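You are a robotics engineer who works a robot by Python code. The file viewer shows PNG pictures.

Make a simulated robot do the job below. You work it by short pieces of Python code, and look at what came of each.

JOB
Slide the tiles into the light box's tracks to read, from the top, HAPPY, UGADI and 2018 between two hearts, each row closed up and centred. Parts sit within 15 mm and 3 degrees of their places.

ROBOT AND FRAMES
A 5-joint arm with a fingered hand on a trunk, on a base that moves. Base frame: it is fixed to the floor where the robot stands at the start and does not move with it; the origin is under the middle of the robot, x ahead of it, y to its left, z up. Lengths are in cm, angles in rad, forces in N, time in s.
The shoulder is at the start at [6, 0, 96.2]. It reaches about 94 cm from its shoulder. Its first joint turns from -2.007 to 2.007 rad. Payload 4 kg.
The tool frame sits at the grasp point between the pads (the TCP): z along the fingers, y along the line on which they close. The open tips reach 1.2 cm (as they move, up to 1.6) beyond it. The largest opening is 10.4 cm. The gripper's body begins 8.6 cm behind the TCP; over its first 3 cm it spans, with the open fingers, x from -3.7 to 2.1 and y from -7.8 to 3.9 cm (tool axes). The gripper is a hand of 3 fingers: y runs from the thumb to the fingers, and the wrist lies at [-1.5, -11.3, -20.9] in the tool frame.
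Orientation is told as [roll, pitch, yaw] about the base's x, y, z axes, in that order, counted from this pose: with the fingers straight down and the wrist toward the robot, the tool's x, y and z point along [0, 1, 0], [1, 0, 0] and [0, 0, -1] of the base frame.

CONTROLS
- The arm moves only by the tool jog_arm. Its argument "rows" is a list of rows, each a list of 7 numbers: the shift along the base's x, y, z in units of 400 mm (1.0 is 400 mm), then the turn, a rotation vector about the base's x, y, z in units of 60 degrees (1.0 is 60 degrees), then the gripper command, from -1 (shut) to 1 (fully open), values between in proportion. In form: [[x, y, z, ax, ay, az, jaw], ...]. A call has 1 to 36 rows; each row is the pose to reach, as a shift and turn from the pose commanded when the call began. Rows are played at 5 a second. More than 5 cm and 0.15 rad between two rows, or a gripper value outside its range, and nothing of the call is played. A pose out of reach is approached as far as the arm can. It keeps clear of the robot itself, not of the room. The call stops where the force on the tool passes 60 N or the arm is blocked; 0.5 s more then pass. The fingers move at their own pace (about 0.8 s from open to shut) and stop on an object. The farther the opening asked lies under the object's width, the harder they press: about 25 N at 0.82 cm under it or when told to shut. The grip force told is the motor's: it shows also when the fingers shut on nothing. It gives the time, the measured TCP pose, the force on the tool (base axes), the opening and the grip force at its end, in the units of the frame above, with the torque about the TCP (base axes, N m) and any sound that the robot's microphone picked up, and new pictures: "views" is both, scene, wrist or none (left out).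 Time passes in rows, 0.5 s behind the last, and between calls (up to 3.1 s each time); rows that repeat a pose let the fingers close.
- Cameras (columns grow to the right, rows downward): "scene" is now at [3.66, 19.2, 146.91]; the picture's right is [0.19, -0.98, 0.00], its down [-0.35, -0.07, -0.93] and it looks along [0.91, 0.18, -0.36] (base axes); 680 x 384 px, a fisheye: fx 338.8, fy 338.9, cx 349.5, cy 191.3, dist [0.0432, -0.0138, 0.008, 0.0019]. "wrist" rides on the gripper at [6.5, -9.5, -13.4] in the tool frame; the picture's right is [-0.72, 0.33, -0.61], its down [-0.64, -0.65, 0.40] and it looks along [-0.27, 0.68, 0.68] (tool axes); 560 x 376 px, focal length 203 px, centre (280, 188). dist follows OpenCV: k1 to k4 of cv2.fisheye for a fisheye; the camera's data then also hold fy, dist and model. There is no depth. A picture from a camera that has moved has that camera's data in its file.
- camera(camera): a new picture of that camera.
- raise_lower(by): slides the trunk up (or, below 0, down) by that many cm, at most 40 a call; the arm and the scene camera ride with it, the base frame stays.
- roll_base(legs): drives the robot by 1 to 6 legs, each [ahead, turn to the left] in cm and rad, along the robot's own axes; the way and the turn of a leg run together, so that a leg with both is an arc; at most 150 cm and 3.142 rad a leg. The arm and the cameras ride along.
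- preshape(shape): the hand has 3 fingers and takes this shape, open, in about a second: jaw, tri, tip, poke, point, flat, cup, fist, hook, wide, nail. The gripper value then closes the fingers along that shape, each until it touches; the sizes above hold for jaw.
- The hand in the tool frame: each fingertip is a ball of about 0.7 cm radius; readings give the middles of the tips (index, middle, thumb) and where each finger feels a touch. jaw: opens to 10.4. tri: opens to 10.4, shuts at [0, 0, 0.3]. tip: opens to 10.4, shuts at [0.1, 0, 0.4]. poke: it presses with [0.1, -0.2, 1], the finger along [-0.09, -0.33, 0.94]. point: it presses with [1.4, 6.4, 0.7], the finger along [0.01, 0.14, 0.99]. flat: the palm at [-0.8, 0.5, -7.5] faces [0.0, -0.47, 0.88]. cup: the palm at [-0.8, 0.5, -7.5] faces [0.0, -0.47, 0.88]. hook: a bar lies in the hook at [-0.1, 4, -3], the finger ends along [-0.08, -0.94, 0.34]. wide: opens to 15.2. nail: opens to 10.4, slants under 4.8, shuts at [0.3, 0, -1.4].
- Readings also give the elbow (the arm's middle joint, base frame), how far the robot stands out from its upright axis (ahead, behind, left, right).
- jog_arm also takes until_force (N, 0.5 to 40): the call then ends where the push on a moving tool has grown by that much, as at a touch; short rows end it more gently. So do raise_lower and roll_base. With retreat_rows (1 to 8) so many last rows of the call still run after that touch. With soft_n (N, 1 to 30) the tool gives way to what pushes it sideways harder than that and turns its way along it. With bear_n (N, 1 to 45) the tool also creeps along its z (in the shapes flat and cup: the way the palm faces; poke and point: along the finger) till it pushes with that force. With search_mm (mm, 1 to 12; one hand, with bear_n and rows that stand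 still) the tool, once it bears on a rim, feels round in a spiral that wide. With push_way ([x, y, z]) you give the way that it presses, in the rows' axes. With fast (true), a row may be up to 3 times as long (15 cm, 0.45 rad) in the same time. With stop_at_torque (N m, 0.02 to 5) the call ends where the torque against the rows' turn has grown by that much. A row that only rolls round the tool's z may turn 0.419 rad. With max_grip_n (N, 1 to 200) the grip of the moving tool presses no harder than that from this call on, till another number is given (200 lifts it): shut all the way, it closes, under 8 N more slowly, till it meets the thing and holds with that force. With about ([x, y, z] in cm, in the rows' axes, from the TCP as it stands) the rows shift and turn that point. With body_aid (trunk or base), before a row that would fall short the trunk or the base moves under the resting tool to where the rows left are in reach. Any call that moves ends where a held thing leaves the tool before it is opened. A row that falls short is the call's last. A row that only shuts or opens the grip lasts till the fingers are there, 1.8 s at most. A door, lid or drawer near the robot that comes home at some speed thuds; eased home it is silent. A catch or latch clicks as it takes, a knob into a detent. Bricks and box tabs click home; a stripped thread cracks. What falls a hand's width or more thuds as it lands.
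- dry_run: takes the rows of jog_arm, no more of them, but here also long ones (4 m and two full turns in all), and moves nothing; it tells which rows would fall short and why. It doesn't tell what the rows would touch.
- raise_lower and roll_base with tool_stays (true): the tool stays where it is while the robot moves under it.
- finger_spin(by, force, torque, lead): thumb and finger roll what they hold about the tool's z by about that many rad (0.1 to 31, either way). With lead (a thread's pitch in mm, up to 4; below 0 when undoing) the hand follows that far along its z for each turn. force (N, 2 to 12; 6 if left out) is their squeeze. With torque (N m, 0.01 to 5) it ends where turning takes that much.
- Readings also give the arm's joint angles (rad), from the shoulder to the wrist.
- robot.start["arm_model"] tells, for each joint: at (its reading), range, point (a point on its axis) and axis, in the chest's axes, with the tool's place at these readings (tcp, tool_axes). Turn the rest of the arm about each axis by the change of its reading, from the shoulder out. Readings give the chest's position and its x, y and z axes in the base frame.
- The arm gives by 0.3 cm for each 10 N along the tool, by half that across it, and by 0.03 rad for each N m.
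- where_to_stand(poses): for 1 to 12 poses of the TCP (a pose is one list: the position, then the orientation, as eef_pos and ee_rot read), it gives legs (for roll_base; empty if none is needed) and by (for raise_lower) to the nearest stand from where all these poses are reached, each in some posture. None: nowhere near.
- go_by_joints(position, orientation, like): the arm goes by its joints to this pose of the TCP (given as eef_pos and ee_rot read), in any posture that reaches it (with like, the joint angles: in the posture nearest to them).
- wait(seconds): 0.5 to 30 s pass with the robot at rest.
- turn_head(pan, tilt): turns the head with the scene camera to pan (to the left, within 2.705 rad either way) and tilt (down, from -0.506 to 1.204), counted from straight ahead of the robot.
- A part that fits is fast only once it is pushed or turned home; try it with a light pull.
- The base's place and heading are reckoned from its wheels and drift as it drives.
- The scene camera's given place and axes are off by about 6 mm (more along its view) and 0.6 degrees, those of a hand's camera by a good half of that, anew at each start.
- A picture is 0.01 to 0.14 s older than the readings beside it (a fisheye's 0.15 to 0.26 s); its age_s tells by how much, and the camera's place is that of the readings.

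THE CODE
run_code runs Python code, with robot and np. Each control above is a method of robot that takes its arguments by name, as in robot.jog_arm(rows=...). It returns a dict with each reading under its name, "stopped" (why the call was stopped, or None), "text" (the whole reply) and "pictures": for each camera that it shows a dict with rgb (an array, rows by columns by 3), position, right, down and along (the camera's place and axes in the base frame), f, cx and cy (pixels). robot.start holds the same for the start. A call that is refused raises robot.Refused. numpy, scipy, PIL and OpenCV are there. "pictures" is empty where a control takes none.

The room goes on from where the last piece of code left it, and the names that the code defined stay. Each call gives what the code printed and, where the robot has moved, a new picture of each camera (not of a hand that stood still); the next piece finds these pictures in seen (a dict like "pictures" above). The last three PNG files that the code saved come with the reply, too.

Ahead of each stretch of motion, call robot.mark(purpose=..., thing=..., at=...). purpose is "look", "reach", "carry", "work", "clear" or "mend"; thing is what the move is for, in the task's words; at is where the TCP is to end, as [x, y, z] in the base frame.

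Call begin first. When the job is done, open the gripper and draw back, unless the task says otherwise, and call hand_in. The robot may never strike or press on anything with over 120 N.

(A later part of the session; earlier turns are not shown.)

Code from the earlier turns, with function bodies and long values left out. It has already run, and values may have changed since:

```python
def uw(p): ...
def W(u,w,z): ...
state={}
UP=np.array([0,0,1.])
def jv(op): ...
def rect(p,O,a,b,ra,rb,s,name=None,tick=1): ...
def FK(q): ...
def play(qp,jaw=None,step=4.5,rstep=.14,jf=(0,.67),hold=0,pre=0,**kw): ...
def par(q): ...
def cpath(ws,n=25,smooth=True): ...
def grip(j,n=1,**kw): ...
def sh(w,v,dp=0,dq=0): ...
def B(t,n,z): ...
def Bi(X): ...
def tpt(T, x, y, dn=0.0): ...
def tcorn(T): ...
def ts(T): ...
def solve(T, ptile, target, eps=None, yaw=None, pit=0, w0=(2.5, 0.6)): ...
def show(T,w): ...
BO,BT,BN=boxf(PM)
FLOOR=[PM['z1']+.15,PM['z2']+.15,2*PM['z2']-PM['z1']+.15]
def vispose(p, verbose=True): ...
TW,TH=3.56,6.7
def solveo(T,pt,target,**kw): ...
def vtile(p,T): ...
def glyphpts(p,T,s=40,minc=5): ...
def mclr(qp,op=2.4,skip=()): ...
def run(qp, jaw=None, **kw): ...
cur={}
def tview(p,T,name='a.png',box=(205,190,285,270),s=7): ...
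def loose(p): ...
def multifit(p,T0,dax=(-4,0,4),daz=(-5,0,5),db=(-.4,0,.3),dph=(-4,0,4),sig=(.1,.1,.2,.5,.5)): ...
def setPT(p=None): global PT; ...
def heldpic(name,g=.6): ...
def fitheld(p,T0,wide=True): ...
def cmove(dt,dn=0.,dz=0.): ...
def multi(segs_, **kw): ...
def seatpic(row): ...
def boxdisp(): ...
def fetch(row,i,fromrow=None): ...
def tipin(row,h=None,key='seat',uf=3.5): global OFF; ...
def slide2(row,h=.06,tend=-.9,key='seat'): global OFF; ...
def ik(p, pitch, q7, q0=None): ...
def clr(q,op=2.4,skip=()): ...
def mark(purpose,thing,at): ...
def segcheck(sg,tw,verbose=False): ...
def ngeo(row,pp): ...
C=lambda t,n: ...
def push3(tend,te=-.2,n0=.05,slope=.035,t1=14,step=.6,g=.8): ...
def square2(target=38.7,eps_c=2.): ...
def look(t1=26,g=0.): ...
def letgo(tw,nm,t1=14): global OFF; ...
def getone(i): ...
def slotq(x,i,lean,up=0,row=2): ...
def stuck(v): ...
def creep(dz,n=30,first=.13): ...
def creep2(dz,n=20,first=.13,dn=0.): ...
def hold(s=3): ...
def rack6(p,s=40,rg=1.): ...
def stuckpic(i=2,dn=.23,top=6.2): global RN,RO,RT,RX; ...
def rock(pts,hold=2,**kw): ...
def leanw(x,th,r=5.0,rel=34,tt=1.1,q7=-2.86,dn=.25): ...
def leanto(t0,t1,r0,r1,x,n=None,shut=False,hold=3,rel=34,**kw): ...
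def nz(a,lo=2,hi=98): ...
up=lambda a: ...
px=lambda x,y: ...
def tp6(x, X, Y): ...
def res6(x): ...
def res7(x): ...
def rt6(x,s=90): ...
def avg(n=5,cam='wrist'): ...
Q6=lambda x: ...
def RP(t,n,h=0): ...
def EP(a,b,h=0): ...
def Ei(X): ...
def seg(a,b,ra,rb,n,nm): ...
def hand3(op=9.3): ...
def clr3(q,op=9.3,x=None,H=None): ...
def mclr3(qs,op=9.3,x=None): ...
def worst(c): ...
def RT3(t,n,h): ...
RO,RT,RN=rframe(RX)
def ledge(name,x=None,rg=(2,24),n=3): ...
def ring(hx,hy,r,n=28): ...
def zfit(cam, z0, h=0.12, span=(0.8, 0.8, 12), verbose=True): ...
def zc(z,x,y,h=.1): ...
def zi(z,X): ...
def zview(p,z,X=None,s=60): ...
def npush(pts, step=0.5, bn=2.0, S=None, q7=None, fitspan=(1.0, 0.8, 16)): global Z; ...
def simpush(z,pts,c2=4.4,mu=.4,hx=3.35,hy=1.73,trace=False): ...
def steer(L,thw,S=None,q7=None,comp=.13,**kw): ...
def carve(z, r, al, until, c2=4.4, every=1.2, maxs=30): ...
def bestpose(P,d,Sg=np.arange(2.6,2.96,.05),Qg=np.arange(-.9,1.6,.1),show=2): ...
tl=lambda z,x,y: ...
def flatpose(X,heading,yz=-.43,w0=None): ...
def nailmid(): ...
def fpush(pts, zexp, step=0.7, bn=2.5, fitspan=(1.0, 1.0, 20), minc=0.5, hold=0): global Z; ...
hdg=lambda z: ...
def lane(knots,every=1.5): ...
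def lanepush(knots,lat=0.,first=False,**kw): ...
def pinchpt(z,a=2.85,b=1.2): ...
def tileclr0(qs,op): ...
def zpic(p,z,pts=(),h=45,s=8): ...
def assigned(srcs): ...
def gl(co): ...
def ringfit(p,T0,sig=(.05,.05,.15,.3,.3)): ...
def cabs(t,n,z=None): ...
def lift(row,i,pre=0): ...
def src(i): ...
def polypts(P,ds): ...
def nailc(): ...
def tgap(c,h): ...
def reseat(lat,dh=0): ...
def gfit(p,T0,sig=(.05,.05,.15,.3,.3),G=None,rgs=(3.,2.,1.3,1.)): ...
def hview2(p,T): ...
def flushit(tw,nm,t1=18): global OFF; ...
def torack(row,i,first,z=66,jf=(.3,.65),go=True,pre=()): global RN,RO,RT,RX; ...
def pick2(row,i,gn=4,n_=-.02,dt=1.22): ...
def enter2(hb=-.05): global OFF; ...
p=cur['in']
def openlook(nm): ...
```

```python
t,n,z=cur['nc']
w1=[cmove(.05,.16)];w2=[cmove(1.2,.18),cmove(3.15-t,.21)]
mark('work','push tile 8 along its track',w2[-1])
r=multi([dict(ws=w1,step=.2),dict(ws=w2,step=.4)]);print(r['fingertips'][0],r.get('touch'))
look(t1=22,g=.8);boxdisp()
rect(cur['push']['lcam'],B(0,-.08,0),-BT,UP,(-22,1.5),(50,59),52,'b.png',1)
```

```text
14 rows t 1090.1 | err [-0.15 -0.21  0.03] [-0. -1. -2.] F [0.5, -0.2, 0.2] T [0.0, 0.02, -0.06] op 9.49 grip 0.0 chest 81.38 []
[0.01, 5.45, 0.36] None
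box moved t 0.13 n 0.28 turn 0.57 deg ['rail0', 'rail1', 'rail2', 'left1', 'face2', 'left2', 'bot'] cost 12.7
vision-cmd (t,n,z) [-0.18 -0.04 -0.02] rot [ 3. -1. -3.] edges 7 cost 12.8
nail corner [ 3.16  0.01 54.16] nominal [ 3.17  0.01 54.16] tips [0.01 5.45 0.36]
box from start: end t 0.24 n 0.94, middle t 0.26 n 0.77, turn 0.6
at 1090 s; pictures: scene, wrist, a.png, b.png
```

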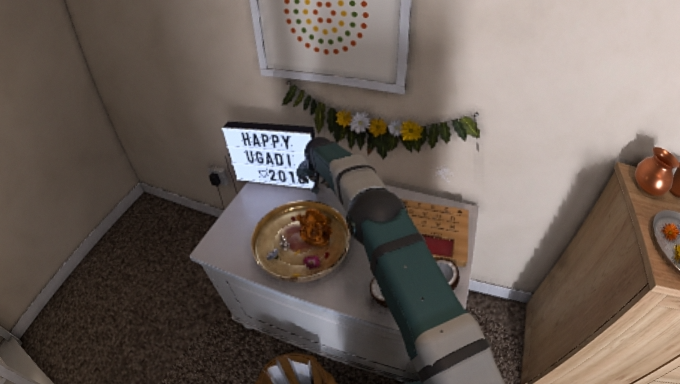

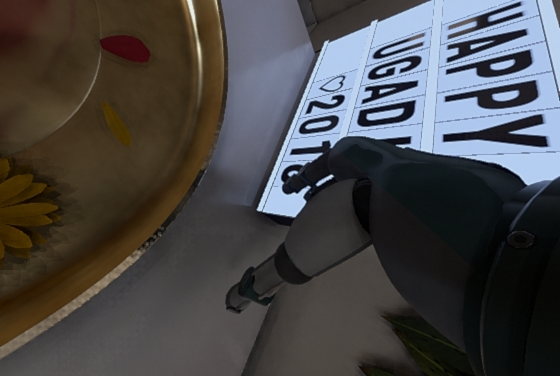

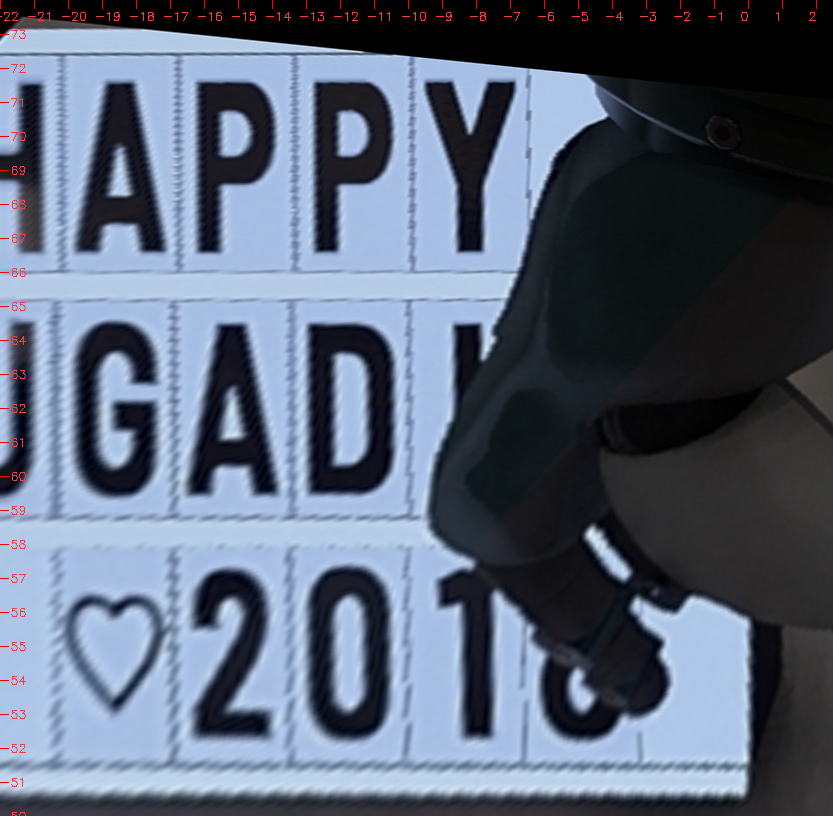

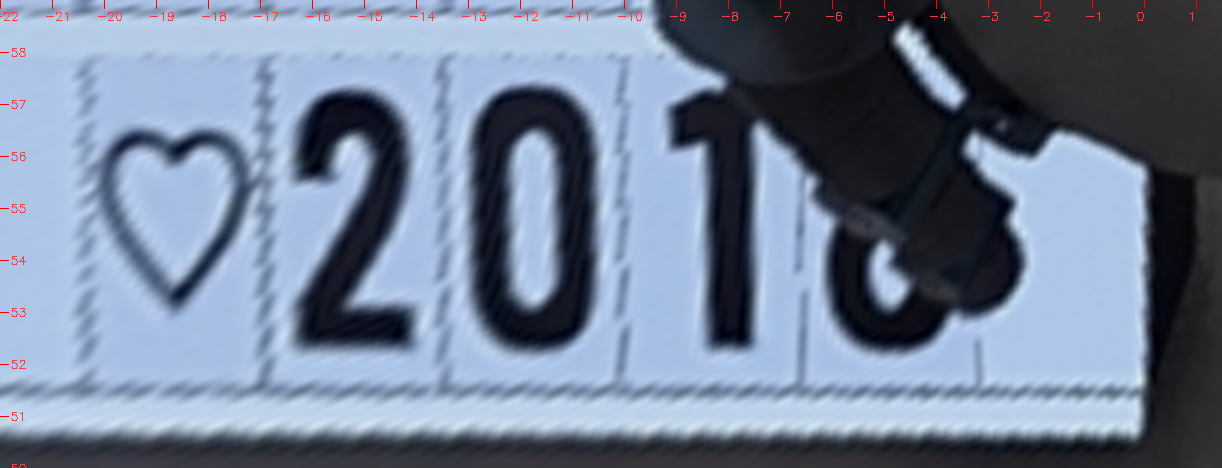

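```python
t,n,z=cur['nc']
w2=[cmove(.5,.02),cmove(6.0-t,.09)]
print([ik(w[:3],*w[3:]) for w in w2])
mark('work','push tile 8 along its track',w2[-1])
r=multi([dict(ws=w2,step=.45)]);print(r['fingertips'][0],r.get('touch'))
look(t1=25,g=.8);boxdisp()
rect(cur['push']['lcam'],B(0,-.08,0),-BT,UP,(-25,1.5),(50,59),46,'b.png',1)
```

```text
[(array([-0.27,  1.33,  0.61,  0.59, -0.86]), np.float64(0.009941164772265322)), (array([-0.29,  1.53,  0.21,  0.78, -0.86]), np.float64(0.009785216849247262))]
8 rows t 1092.0 | err [-0.1  -0.08 -0.15] [ 0.  3. -3.] F [-1.0, -0.1, 0.4] T [0.01, 0.01, 0.04] op 9.49 grip 0.1 chest 81.38 ['touch: [[-0.42, 5.97, 0.75], -, -]']
[0.04, 5.46, 0.41] [[-0.42, 5.97, 0.75], None, None]
box moved t 0.09 n 0.01 turn 0.03 deg ['rail0', 'rail1', 'rail2', 'back', 'face1', 'left1', 'face2', 'left2', 'bot'] cost 16.1
vision-cmd (t,n,z) [-0.07 -0.07 -0.1 ] rot [ 2.  2. -3.] edges 9 cost 15.9
nail corner [ 6.05  0.09 54.04] nominal [ 6.06  0.08 54.05] tips [0.04 5.46 0.41]
box from start: end t 0.31 n 0.95, middle t 0.33 n 0.77, turn 0.7
at 1092 s; pictures: scene, wrist, a.png, b.png
```

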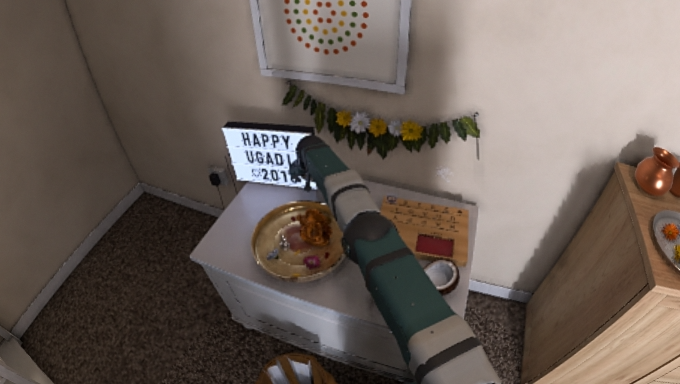

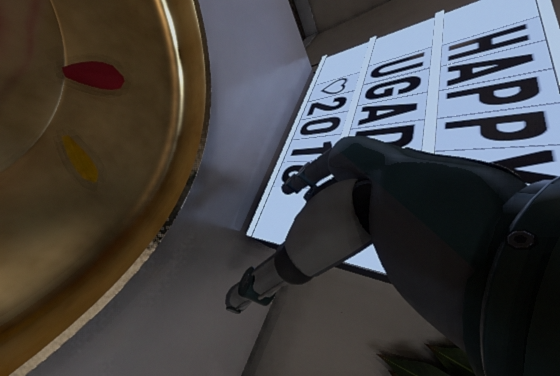

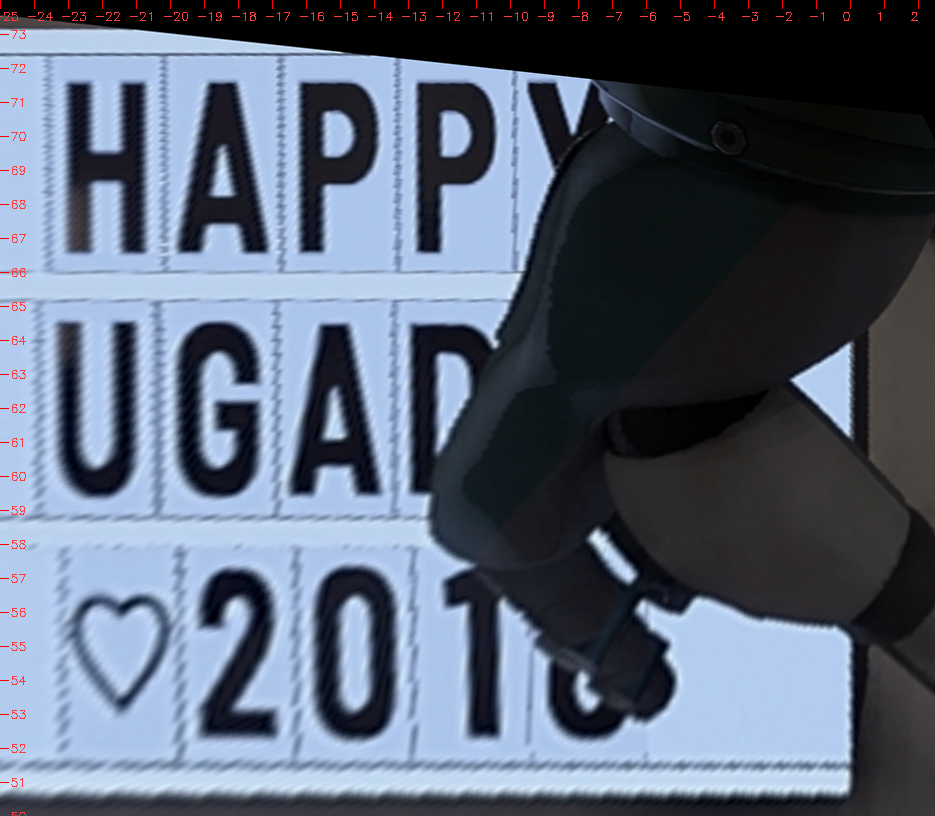

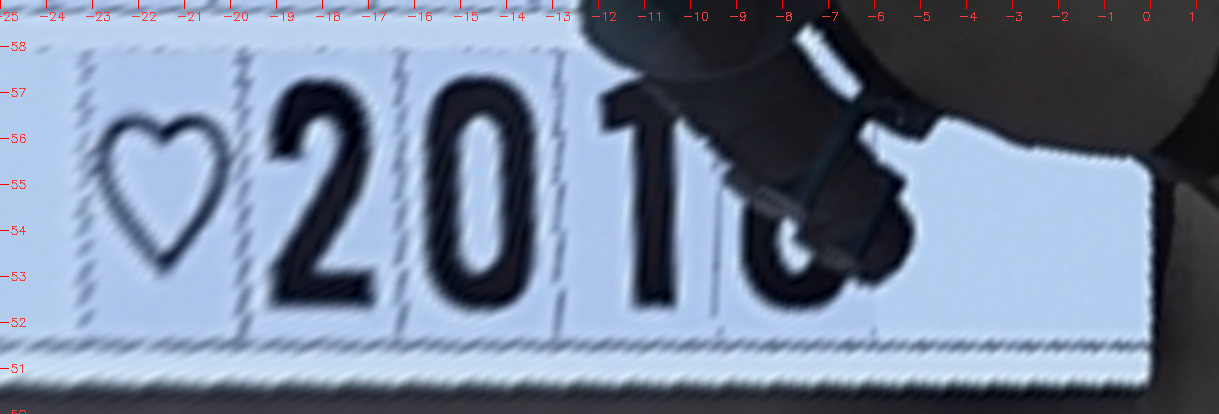

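```python
DT=1.24
fetch(2,5)
```

```text
20 {'box': (0.8, 'mid'), 'wall': (4.3, 'cam'), 'idol': (1.8, 'cam'), 'plate': (4.4, 't1'), 'table': (4.2, 'thumb'), 'coco': (17.4, 'i3')}
lowest tip over the rack 59.6
20 rows t 1096.5 | err [-0.13  0.02  0.07] [ 1.  1. -3.] F [0.2, -0.6, 0.3] T [-0.05, -0.03, 0.02] op 2.59 grip 0.0 chest 81.38 []
rack at t 0.27 n -4.36 turn 5.75 deg, 12 labels, rms 0.04
rack at t 0.18 n -4.50 turn 5.66 deg, 12 labels, rms 0.02
4 rows t 1097.7 | err [-0.15 -0.06  0.03] [ 1.  1. -3.] F [0.5, 0.5, 0.4] T [0.0, 0.02, -0.01] op 2.59 grip 0.1 chest 81.38 []
rack at t 0.39 n -4.38 turn 5.89 deg, 12 labels, rms 0.05
pinch from slot middle [1.12 0.03 3.58] read h 3.61 [0.08 2.03 0.37] [-0.01 -2.09  0.29]
at 1098 s; pictures: scene, wrist, a.png
```

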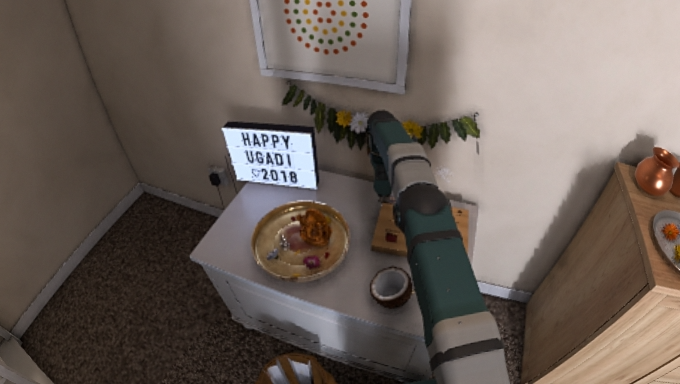

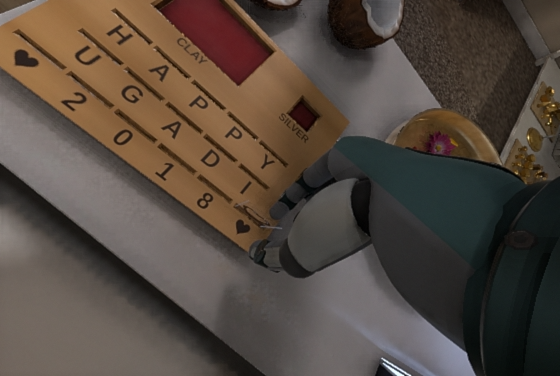

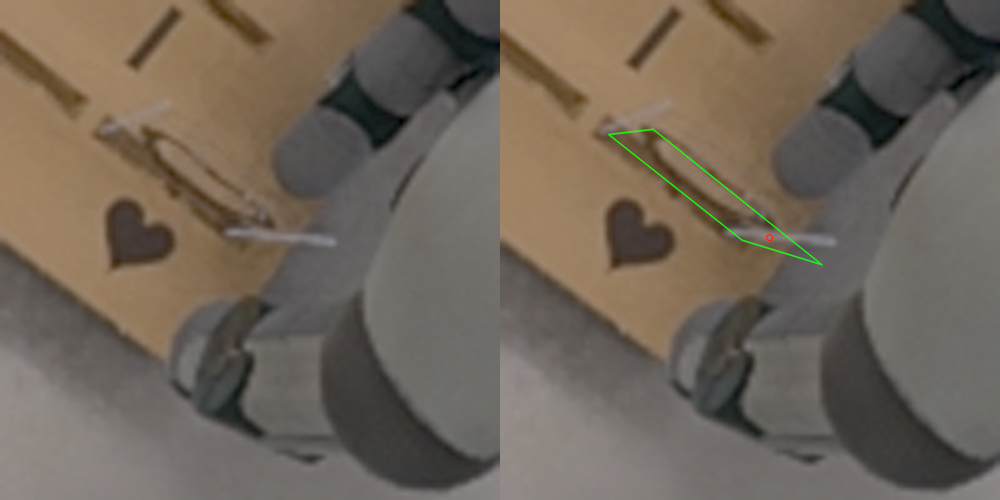

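```python
ok=pick2(2,5,dt=1.12);print(ok)
```

```text
cock [27.5 27.4  2.1  3.6]
1 rows t 1099.6 | err [-0.19 -0.05  0.08] [-0.  2. -4.] F [-1.0, 0.0, 0.6] T [0.02, 0.04, 0.03] op 0.04 grip 3.7 chest 81.38 ['touch: [[0.1, 0.52, 0.61], -, [0.01, -0.3, -0.73]]']
[[0.15, 0.93, 0.4], [-0.79, -0.34, -5.22], [0.0, -0.49, 0.28]] F_n -0.8
wall (3.0, 'cam')
14 rows t 1102.9 | err [-0.05 -0.02  0.15] [ 2. -2.  3.] F [-0.1, 0.9, -0.1] T [-0.01, 0.01, -0.02] op 0.01 grip 4.0 chest 81.38 ['touch: [[0.17, 0.19, 0.26], -, [0.13, 0.05, 0.22]]']
[[0.21, 0.82, 0.37], [-0.84, -0.28, -5.43], [0.0, -0.49, 0.28]] None
rack at t 0.23 n -4.48 turn 5.69 deg, 12 labels, rms 0.02
True
at 1103 s; pictures: scene, wrist, b.png
```

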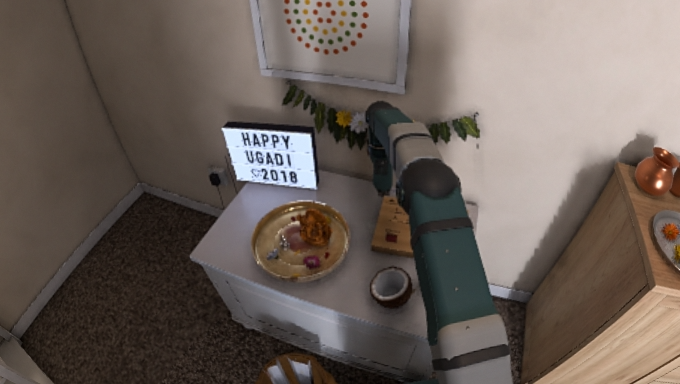

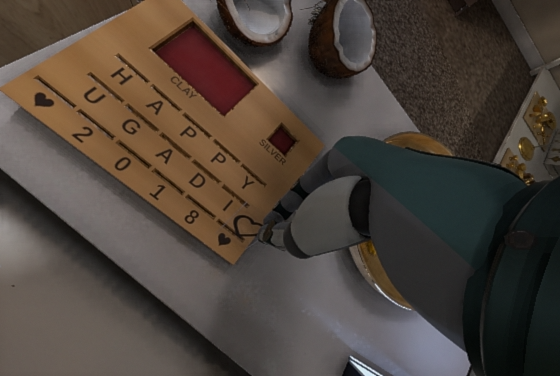

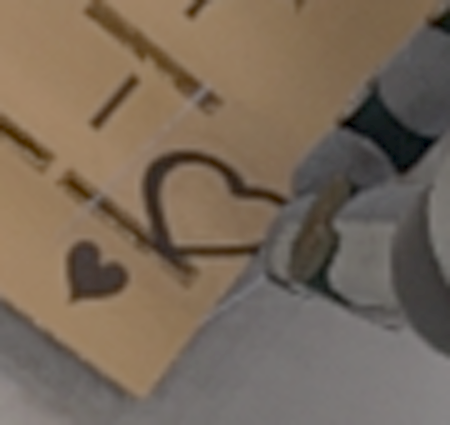

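```python
def carry3(row,T0,yaw=-8.5,nb=.9,go=True):
    setPT(cur['held']);T=T0;cur['T']=T;zb=FLOOR[row]+2.3
    wP=solve(T,tpt(T,0,TH),(-1.1,nb,zb),yaw=yaw);w=par(state['qc']);u=uw(w)[0];zm=max(67.,wP[2]-2)
    ws=[np.r_[W(u+.6,uw(w)[1]-1.6,65.3),w[3]-.13,w[4]+.45],np.r_[W((u+47)/2,27,zm-.5),2.9,-0.8],np.r_[wP[:3]-3.5*BT-1.2*BN+UP*3.5,wP[3]+.08,wP[4]-.35],wP]
    qp=cpath(ws);c_=mclr(qp,.2);c3=mclr3(qp,.3);print(c_,c3['wall'],c3['garl'])
    cs=np.array([[FK(q)[0]+FK(q)[1]@v for v in tcorn(T).values()] for q in qp]).reshape(-1,3)
    Y=(cs-RO)@np.stack([RT,RN,UP],1);dr=np.linalg.norm(np.maximum(np.abs(Y-[13.45,10,-1.4])-[13.45,10,1.4],0),axis=1).min()
    print('tile lowest %.1f'%cs[:,2].min(),'to rack %.1f'%dr,'max t %.2f'%Bi(cs)[:,0].max())
    if not go or dr<1 or min(v[0] for v in c_.values())<.3:print('not moved');return
    r=run(qp,max_grip_n=4)
    p=heldpic('presq',.8)
    cur['T']=T=fitheld(p,T);cur['G']=glyphpts(p,T);vtile(p,T);tview(p,T)
carry3(2,np.r_[np.radians([7.5,3.,cur['phi0']+1.5]),3.0,1.3]);boxdisp()
```

```text
{'box': (5.3, 'thumb'), 'wall': (0.8, 'i3'), 'idol': (7.5, 'i3'), 'plate': (8.3, 't2'), 'table': (5.4, 'thumb'), 'coco': (16.9, 'i3')} (5.2, 'i2') (1.1, 'i3')
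tile lowest 52.1 to rack 3.0 max t -1.10
34 rows t 1110.0 | err [-0.29 -0.06 -0.03] [ 1. -1.  1.] F [0.9, 0.3, -0.6] T [0.01, -0.04, -0.01] op 0.03 grip 4.4 chest 81.38 ['touch: [[0.13, 0.22, 0.31], -, [0.1, 0.08, 0.36]]']
box moved t -0.03 n -0.03 turn -0.03 deg ['rail0', 'rail1', 'rail2', 'back', 'face0', 'face1', 'face2', 'bot'] cost 2.1
vision-cmd (t,n,z) [-0.15 -0.07  0.05] rot [ 1. -0.  1.] edges 8 cost 2.1
fit 51.7 ax 2.3 az 2.1 phi 5.8 a 2.93 b 1.26 {'L': 12.6, 'To': 8.8, 'Bo': 10.7, 'R': 2.6}
seen: eps,yaw,pit [ 28.3 -13.7   0.2] pinch [-6.36  0.38 57.12] {'TL': array([-4.45,  1.07, 59.58]), 'BL': array([-1.28,  1.09, 53.68]), 'BR': array([-4.27,  0.26, 52.07]), 'TR': array([-7.45,  0.24, 57.97])}
box from start: end t 0.29 n 0.93, middle t 0.31 n 0.76, turn 0.7
at 1110 s; pictures: scene, wrist, a.png
```

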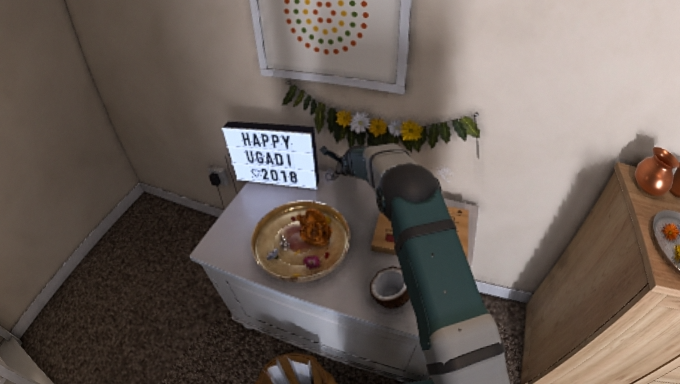

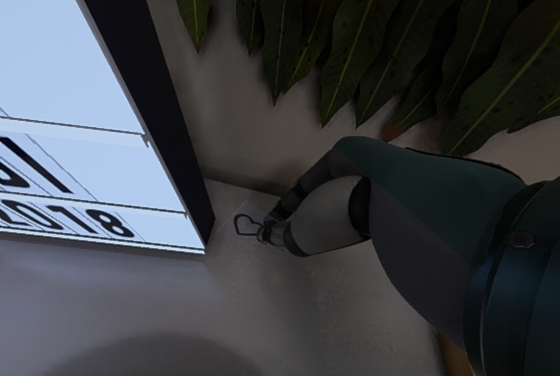

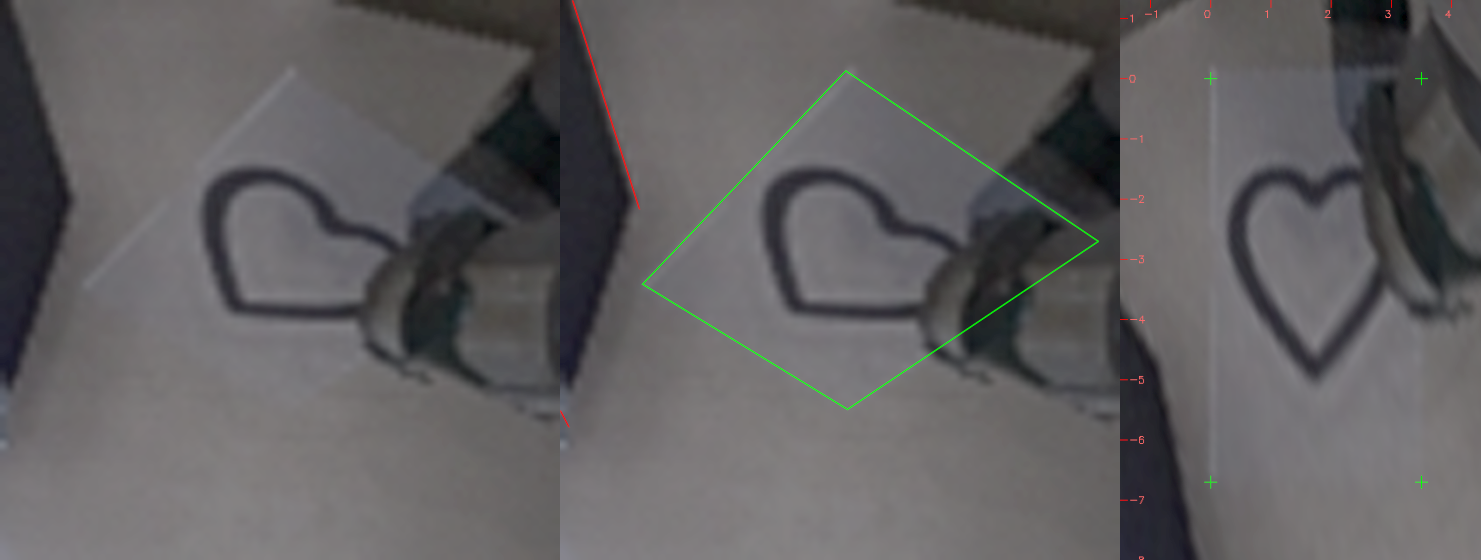

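```python
square2(target=39.7);print(ts(cur['T']));boxdisp()
```

```text
dS -0.119
q [-0.16  1.14  1.06  0.07  0.99] e 0.01 eps,yaw,pit [  2.  -12.9  -2.4] pinch [-2.99  0.76 58.98] TL [-0.18  1.46 60.31] BL [ 0.05  1.18 53.62] BR [-3.36  0.4  53.53]
expect ax 2.3 az 2.1 phi 35.1 a 2.93 b 1.26
17 {'box': (2.0, 'thumb'), 'wall': (1.8, 'palm'), 'idol': (6.2, 'p3'), 'plate': (5.9, 't2'), 'table': (4.7, 'thumb'), 'coco': (17.1, 'fore')}
17 rows t 1113.9 | err [-0.33 -0.1  -0.08] [-3. -1. -1.] F [-1.3, 0.2, -0.4] T [0.01, 0.02, -0.01] op 0.03 grip 3.8 chest 81.38 ['touch: [[0.07, 0.2, 0.32], -, [0.12, 0.08, 0.25]]']
box moved t 0.00 n 0.03 turn 0.00 deg ['rail0', 'rail1', 'rail2', 'back', 'face0', 'face1', 'bot'] cost 6.9
vision-cmd (t,n,z) [-0.28 -0.17 -0.08] rot [-1. -1. -0.] edges 7 cost 6.8
fit 44.1 ax 3.6 az 1.6 phi 33.1 a 3.03 b 1.25 {'L': 8.4, 'To': 10.8, 'Bo': 9.3, 'R': 0.3}
glyph ax 4.8 az 1.9 phi 30.1 a 2.88 b 1.23 n 168 of 658 mad 0.17
seen: eps,yaw,pit [  8.2 -10.7   4.1] pinch [-4.09 -1.76 57.16] {'TL': array([-1.33, -1.29, 58.86]), 'BL': array([-0.38, -0.81, 52.25]), 'BR': array([-3.77, -1.46, 51.71]), 'TR': array([-4.73, -1.94, 58.33])}
ax 3.6 az 1.6 phi 33.1 a 3.03 b 1.25
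box from start: end t 0.29 n 0.95, middle t 0.31 n 0.78, turn 0.7
at 1114 s; pictures: scene, wrist, a.png
```

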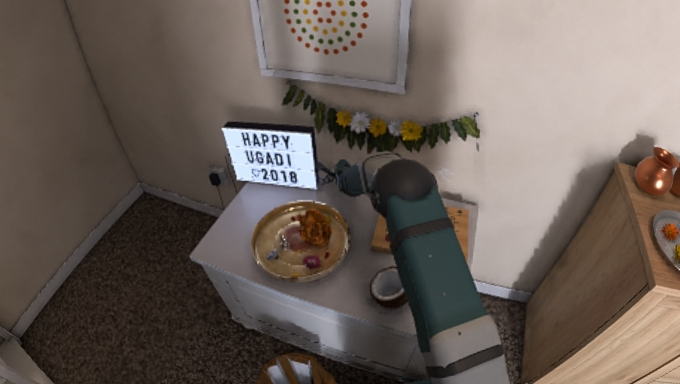

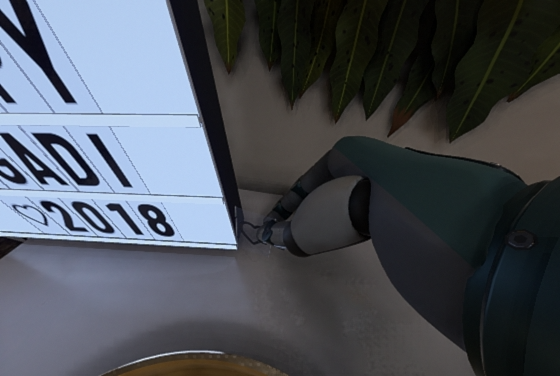

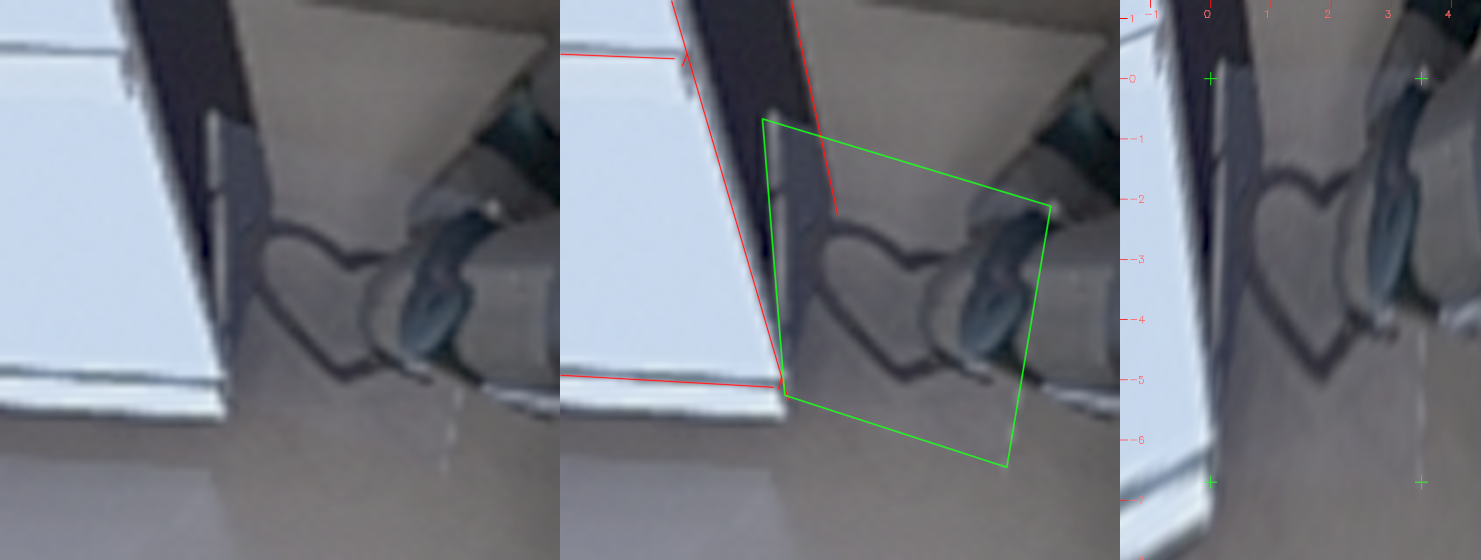

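```python
p=cur['entry'];T=np.r_[np.radians([4.2,1.8,31.4]),2.91,1.27];vtile(p,T);tview(p,T)
Tm=multifit(p,T,dax=(-1.5,1.5),daz=(-2,2),db=(0,),dph=(-1.5,1.5),sig=(.05,.05,.1,.08,.1));print(ts(Tm))
```

```text
seen: eps,yaw,pit [  9.9 -10.    4.6] pinch [-4.09 -1.76 57.16] {'TL': array([-1.49, -1.36, 58.94]), 'BL': array([-0.35, -0.82, 52.36]), 'BR': array([-3.74, -1.43, 51.72]), 'TR': array([-4.88, -1.97, 58.3 ])}
27.7 ax 3.7 az 1.7 phi 33.0 a 3.02 b 1.26 {'L': 8.5, 'To': 9.6, 'Bo': 9.3, 'R': 0.3}
27.7 ax 3.7 az 1.7 phi 32.9 a 3.02 b 1.25 {'L': 8.5, 'To': 9.6, 'Bo': 9.3, 'R': 0.3}
27.7 ax 3.7 az 1.7 phi 33.0 a 3.02 b 1.26 {'L': 8.5, 'To': 9.6, 'Bo': 9.3, 'R': 0.3}
27.7 ax 3.8 az 1.7 phi 32.9 a 3.02 b 1.26 {'L': 8.5, 'To': 9.6, 'Bo': 9.3, 'R': 0.3}
ax 3.7 az 1.7 phi 32.9 a 3.02 b 1.26
at 1114 s; pictures: a.png
```

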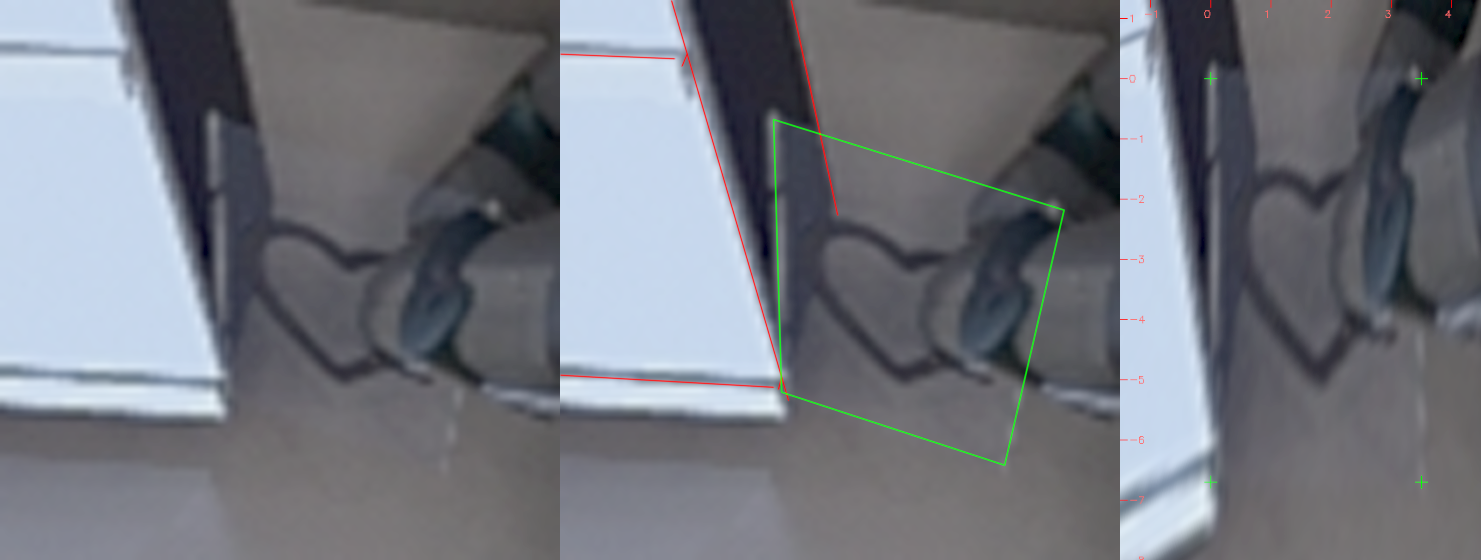

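```python
cur['T']=np.r_[np.radians([4.1,1.8,31.6]),2.92,1.27]
enter2()
```

```text
{'box': (2.4, 'thumb'), 'wall': (4.2, 'palm'), 'idol': (6.7, 'wr'), 'plate': (6.0, 't2'), 'table': (4.6, 'thumb'), 'coco': (17.9, 'fore')}
{'box': (0.3, 'thumb'), 'wall': (3.3, 'palm'), 'idol': (8.2, 'wr'), 'plate': (6.9, 't2'), 'table': (5.1, 'thumb'), 'coco': (19.8, 'fore')}
q [-0.17  1.15  1.12 -0.03  0.92] e 0.01 eps,yaw,pit [ 6.5 -8.4  2.5] pinch [-2.95 -0.51 56.45] TL [-0.22 -0.13 58.05] BL [ 0.53  0.16 51.4 ] BR [-2.9  -0.36 50.99]
8 rows t 1116.3 | err [-0.26 -0.04 -0.01] [ 1. -0. -2.] F [-0.2, -0.5, 1.1] T [0.01, -0.01, -0.03] op 0.06 grip 4.0 chest 81.38 ['touch: [[0.08, 0.26, 0.33], -, [-0.05, 0.15, 0.32]]']
box moved t -0.03 n 0.04 turn -0.01 deg ['rail0', 'rail1', 'rail2', 'back', 'face0', 'face1', 'bot'] cost 5.2
vision-cmd (t,n,z) [-0.22 -0.16  0.01] rot [ 2. -2. -2.] edges 7 cost 5.3
fit 41.1 ax 6.0 az 1.9 phi 28.3 a 2.98 b 1.26 {'L': 5.6, 'To': 10.6, 'Bo': 9.9}
glyph ax 7.0 az 2.9 phi 27.9 a 2.98 b 1.32 n 163 of 658 mad 0.15
free seen: eps,yaw,pit [ 6.7 -8.5  2.5] pinch [-3.27 -0.66 56.44] {'TL': array([-0.56, -0.28, 58.05]), 'BL': array([ 0.22,  0.01, 51.41]), 'BR': array([-3.22, -0.51, 50.98]), 'TR': array([-3.99, -0.8 , 57.63])}
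seen: eps,yaw,pit [10.  -6.   3.6] pinch [-3.27 -0.66 56.44] {'TL': array([-0.58, -0.43, 58.24]), 'BL': array([ 0.57, -0.01, 51.66]), 'BR': array([-2.85, -0.37, 51.03]), 'TR': array([-4.01, -0.79, 57.61])}
bottom edge over floor at the mouth 0.11 (free -0.07)
ax 6.5 az 2.4 phi 28.1 a 2.98 b 1.29
at 1116 s; pictures: scene, wrist, a.png, b.png
```

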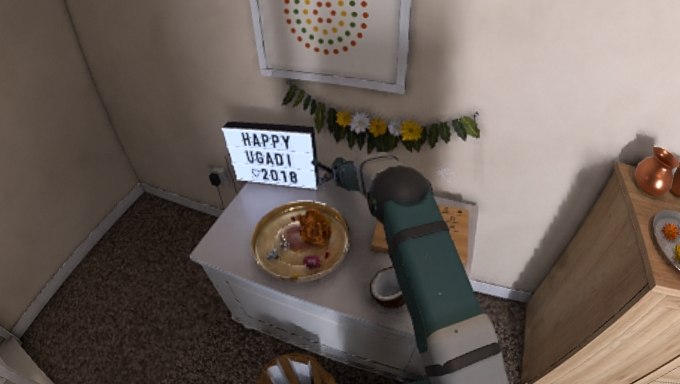

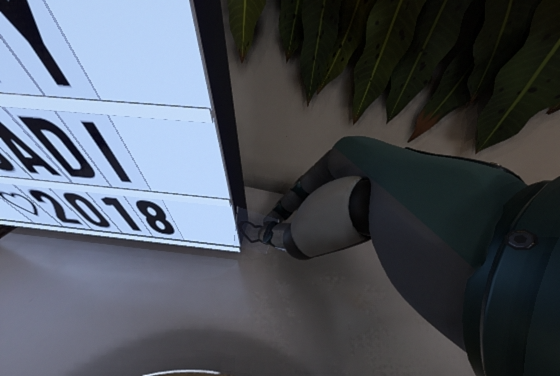

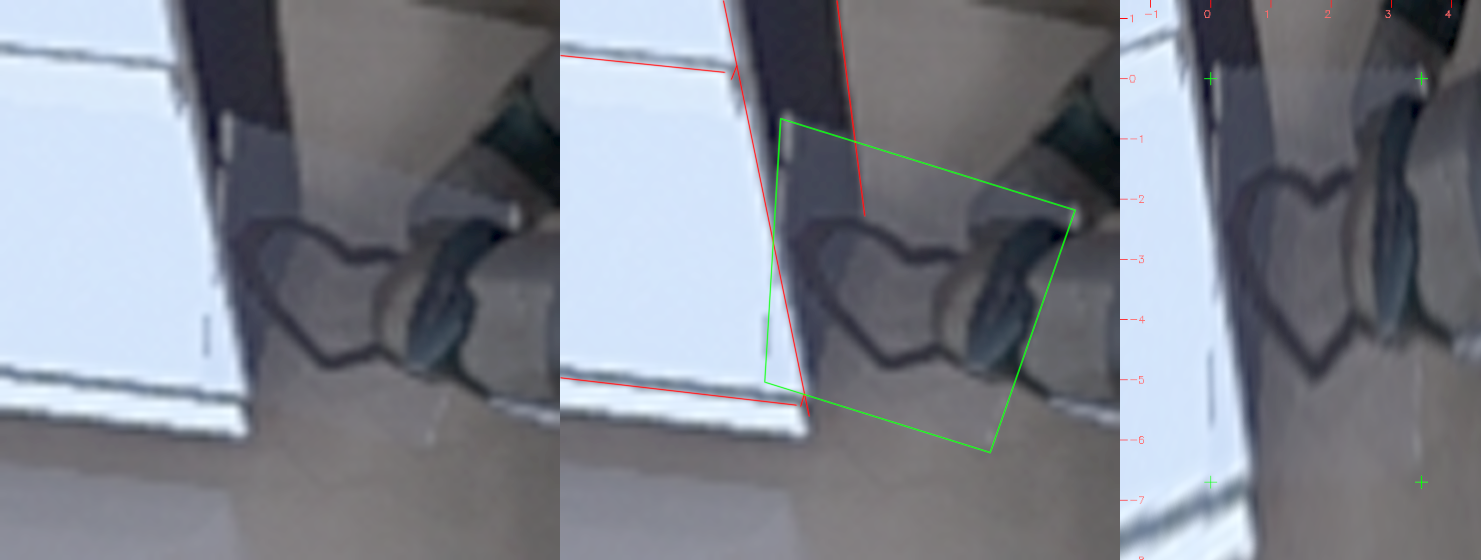

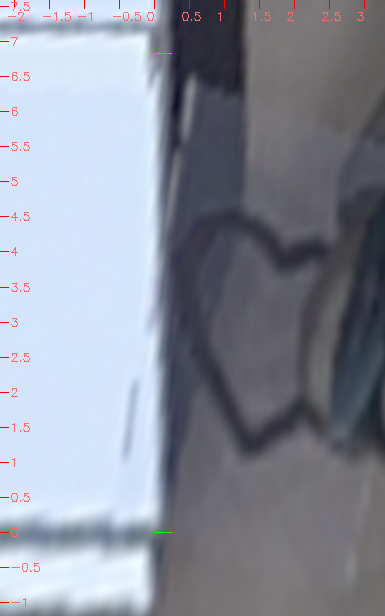

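```python
T=cur['T']=np.r_[np.radians([5.,2.1,28.9]),2.95,1.28];p=cur['seat'];OFF=p['off']*.8;F=FLOOR[2];w=par(state['qc'])
wB=solveo(T,tpt(T,0,TH),(.48,.2,F+.5),eps=6.5,pit=2.5);wC=sh(wB,-.55*UP);show(T,wC);print((wB-w).round(2),(wC-w).round(2),clr(ik(wC[:3],*wC[3:])[0],.2))
mark('mend','heart tile into the groove',wC)
r=play(cpath([sh(w,.4*UP+.03*BN),wB,wC]),step=.3)
seatpic(2);print(ts(cur['Ts']))
```

```text
q [-0.17  1.17  1.06  0.04  0.87] e 0.01 eps,yaw,pit [ 6.5 -5.5  2.5] pinch [-2.87 -0.18 56.42] TL [-0.1   0.05 58.04] BL [ 0.66  0.34 51.39] BR [-2.8   0.   50.98]
[ 0.36 -0.04  0.56  0.03 -0.05] [ 0.36 -0.04  0.01  0.03 -0.05] {'box': (2.1, 'thumb'), 'wall': (3.6, 'palm'), 'idol': (7.4, 'wr'), 'plate': (6.3, 't2'), 'table': (4.6, 'thumb'), 'coco': (18.6, 'fore')}
6 rows t 1117.8 | err [-0.04 -0.16 -0.03] [ 1. -1. -1.] F [-0.5, -0.8, 0.9] T [0.0, -0.04, 0.04] op 0.01 grip 3.7 chest 81.38 ['touch: [[0.16, 0.23, 0.26], -, [0.08, 0.08, 0.3]]']
box moved t 0.03 n 0.13 turn -0.06 deg ['rail0', 'rail1', 'rail2', 'back', 'face0', 'face1', 'bot'] cost 4.0
vision-cmd (t,n,z) [-0.16 -0.04 -0.02] rot [ 2. -0. -0.] edges 7 cost 4.5
fit 36.3 ax 7.1 az 3.3 phi 27.8 a 2.77 b 1.36 {'L': 3.0, 'To': 9.6, 'Bo': 8.7, 'R': 1.0}
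glyph ax 6.0 az 3.2 phi 28.0 a 2.88 b 1.33 n 155 of 658 mad 0.16
free seen: eps,yaw,pit [ 6.6 -5.5  2.5] pinch [-2.95 -0.3  56.37] {'TL': array([-0.18, -0.07, 57.99]), 'BL': array([ 0.59,  0.22, 51.34]), 'BR': array([-2.87, -0.12, 50.93]), 'TR': array([-3.64, -0.41, 57.58])}
seen: eps,yaw,pit [ 7.6 -3.6  2.3] pinch [-2.95 -0.3  56.37] {'TL': array([-0.33, -0.17, 58.09]), 'BL': array([ 0.55,  0.09, 51.45]), 'BR': array([-2.91, -0.13, 50.98]), 'TR': array([-3.8 , -0.39, 57.62])}
bottom edge over floor at the mouth -0.07 (free -0.18)
ax 6.5 az 3.2 phi 27.9 a 2.82 b 1.35
at 1118 s; pictures: scene, wrist, a.png, b.png
```

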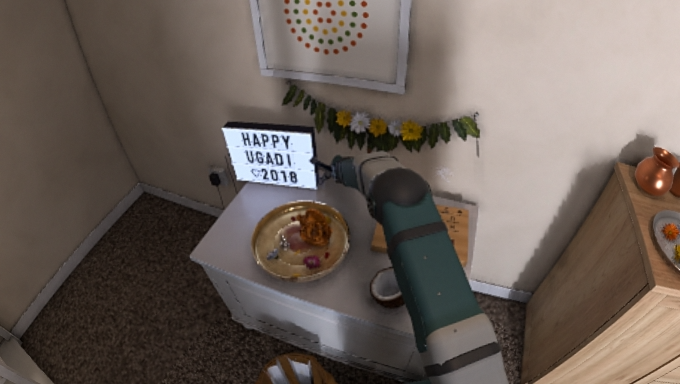

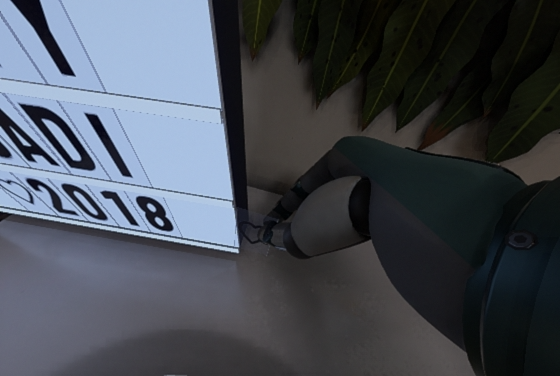

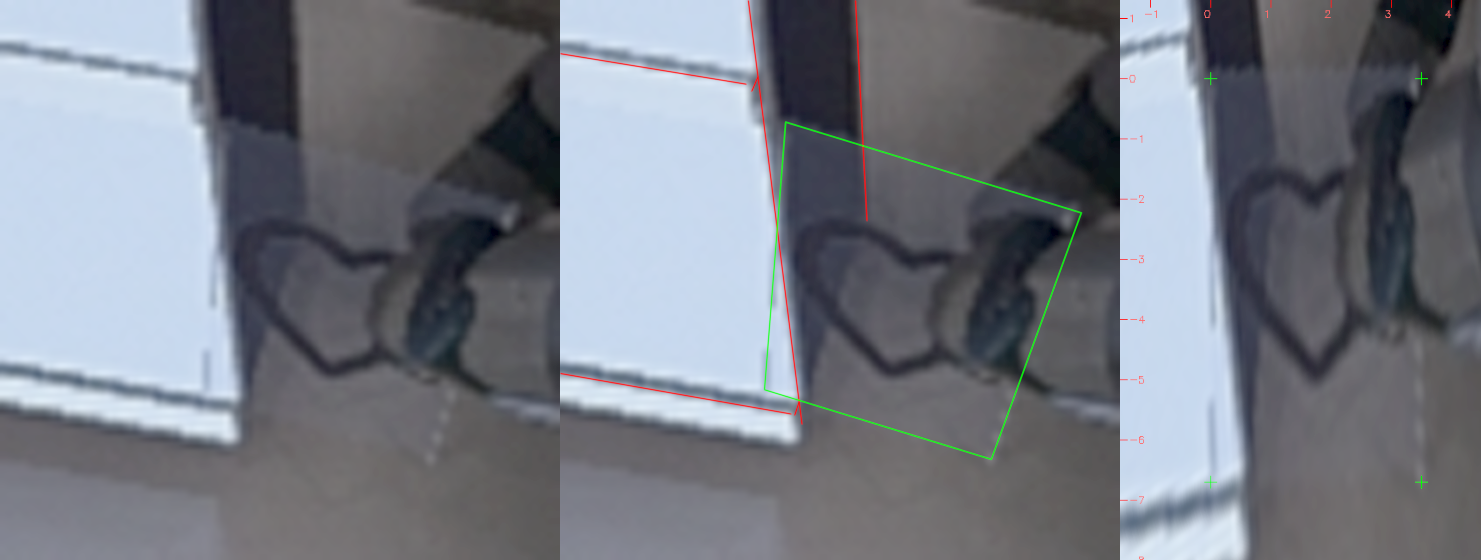

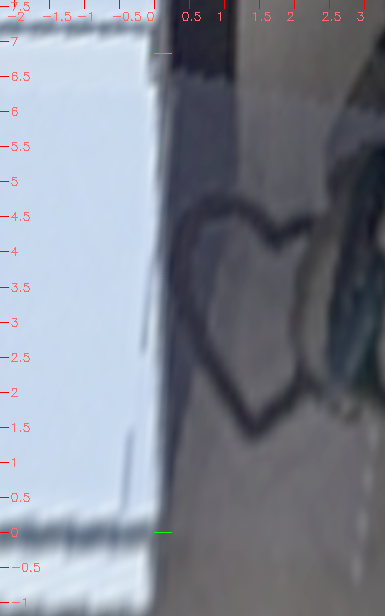

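```python
cur['T']=np.r_[np.radians([5.8,2.8,28.2]),2.88,1.33]
mark('carry','heart tile into its track',B(-.7,-.1,FLOOR[2]+5.5))
tipin(2,h=-.04);print(ts(cur['Ts']));boxdisp()
```

```text
q [-0.17  1.18  1.    0.13  0.85] e 0.01 eps,yaw,pit [ 5.3 -4.   0.3] pinch [-2.83  0.05 56.5 ] TL [-0.09  0.24 58.09] BL [ 0.53  0.28 51.42] BR [-2.95  0.04 51.09]
q [-0.18  1.2   0.94  0.2   0.79] e 0.01 eps,yaw,pit [ 2.8 -1.5  0. ] pinch [-2.18  0.06 56.67] TL [ 0.63  0.14 58.14] BL [ 0.96  0.14 51.45] BR [-2.54  0.04 51.28]
5 rows t 1119.3 | err [-0.1   0.05 -0.09] [ 1. -0. -2.] F [0.2, 0.1, -0.8] T [0.0, -0.02, 0.01] op 0.0 grip 4.2 chest 81.38 ['touch: [[0.07, 0.19, 0.28], -, [0.12, 0.08, 0.34]]']
box moved t 0.07 n -0.05 turn -0.19 deg ['rail0', 'rail1', 'rail2', 'back', 'face0', 'face1', 'bot'] cost 4.3
vision-cmd (t,n,z) [-0.08 -0.04 -0.08] rot [ 3. -1. -2.] edges 7 cost 5.0
fit 42.2 ax 8.7 az 3.1 phi 28.1 a 2.82 b 1.36 {'L': 9.8, 'To': 7.7, 'Bo': 9.7}
glyph ax 9.0 az 3.9 phi 28.3 a 2.91 b 1.40 n 193 of 658 mad 0.15
free seen: eps,yaw,pit [ 3.  -1.5 -0. ] pinch [-2.27  0.01 56.61] {'TL': array([ 0.54,  0.09, 58.09]), 'BL': array([ 0.88,  0.08, 51.4 ]), 'BR': array([-2.61, -0.01, 51.21]), 'TR': array([-2.96, -0.01, 57.91])}
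seen: eps,yaw,pit [2.9 1.4 0.8] pinch [-2.27  0.01 56.61] {'TL': array([ 0.52, -0.08, 58.13]), 'BL': array([ 0.86,  0.01, 51.44]), 'BR': array([-2.63,  0.1 , 51.26]), 'TR': array([-2.97,  0.01, 57.95])}
bottom edge over floor at the mouth -0.05 (free -0.10)
ax 8.8 az 3.5 phi 28.2 a 2.86 b 1.38
box from start: end t 0.32 n 1.00, middle t 0.34 n 0.85, turn 0.6
at 1119 s; pictures: scene, wrist, a.png, b.png
```

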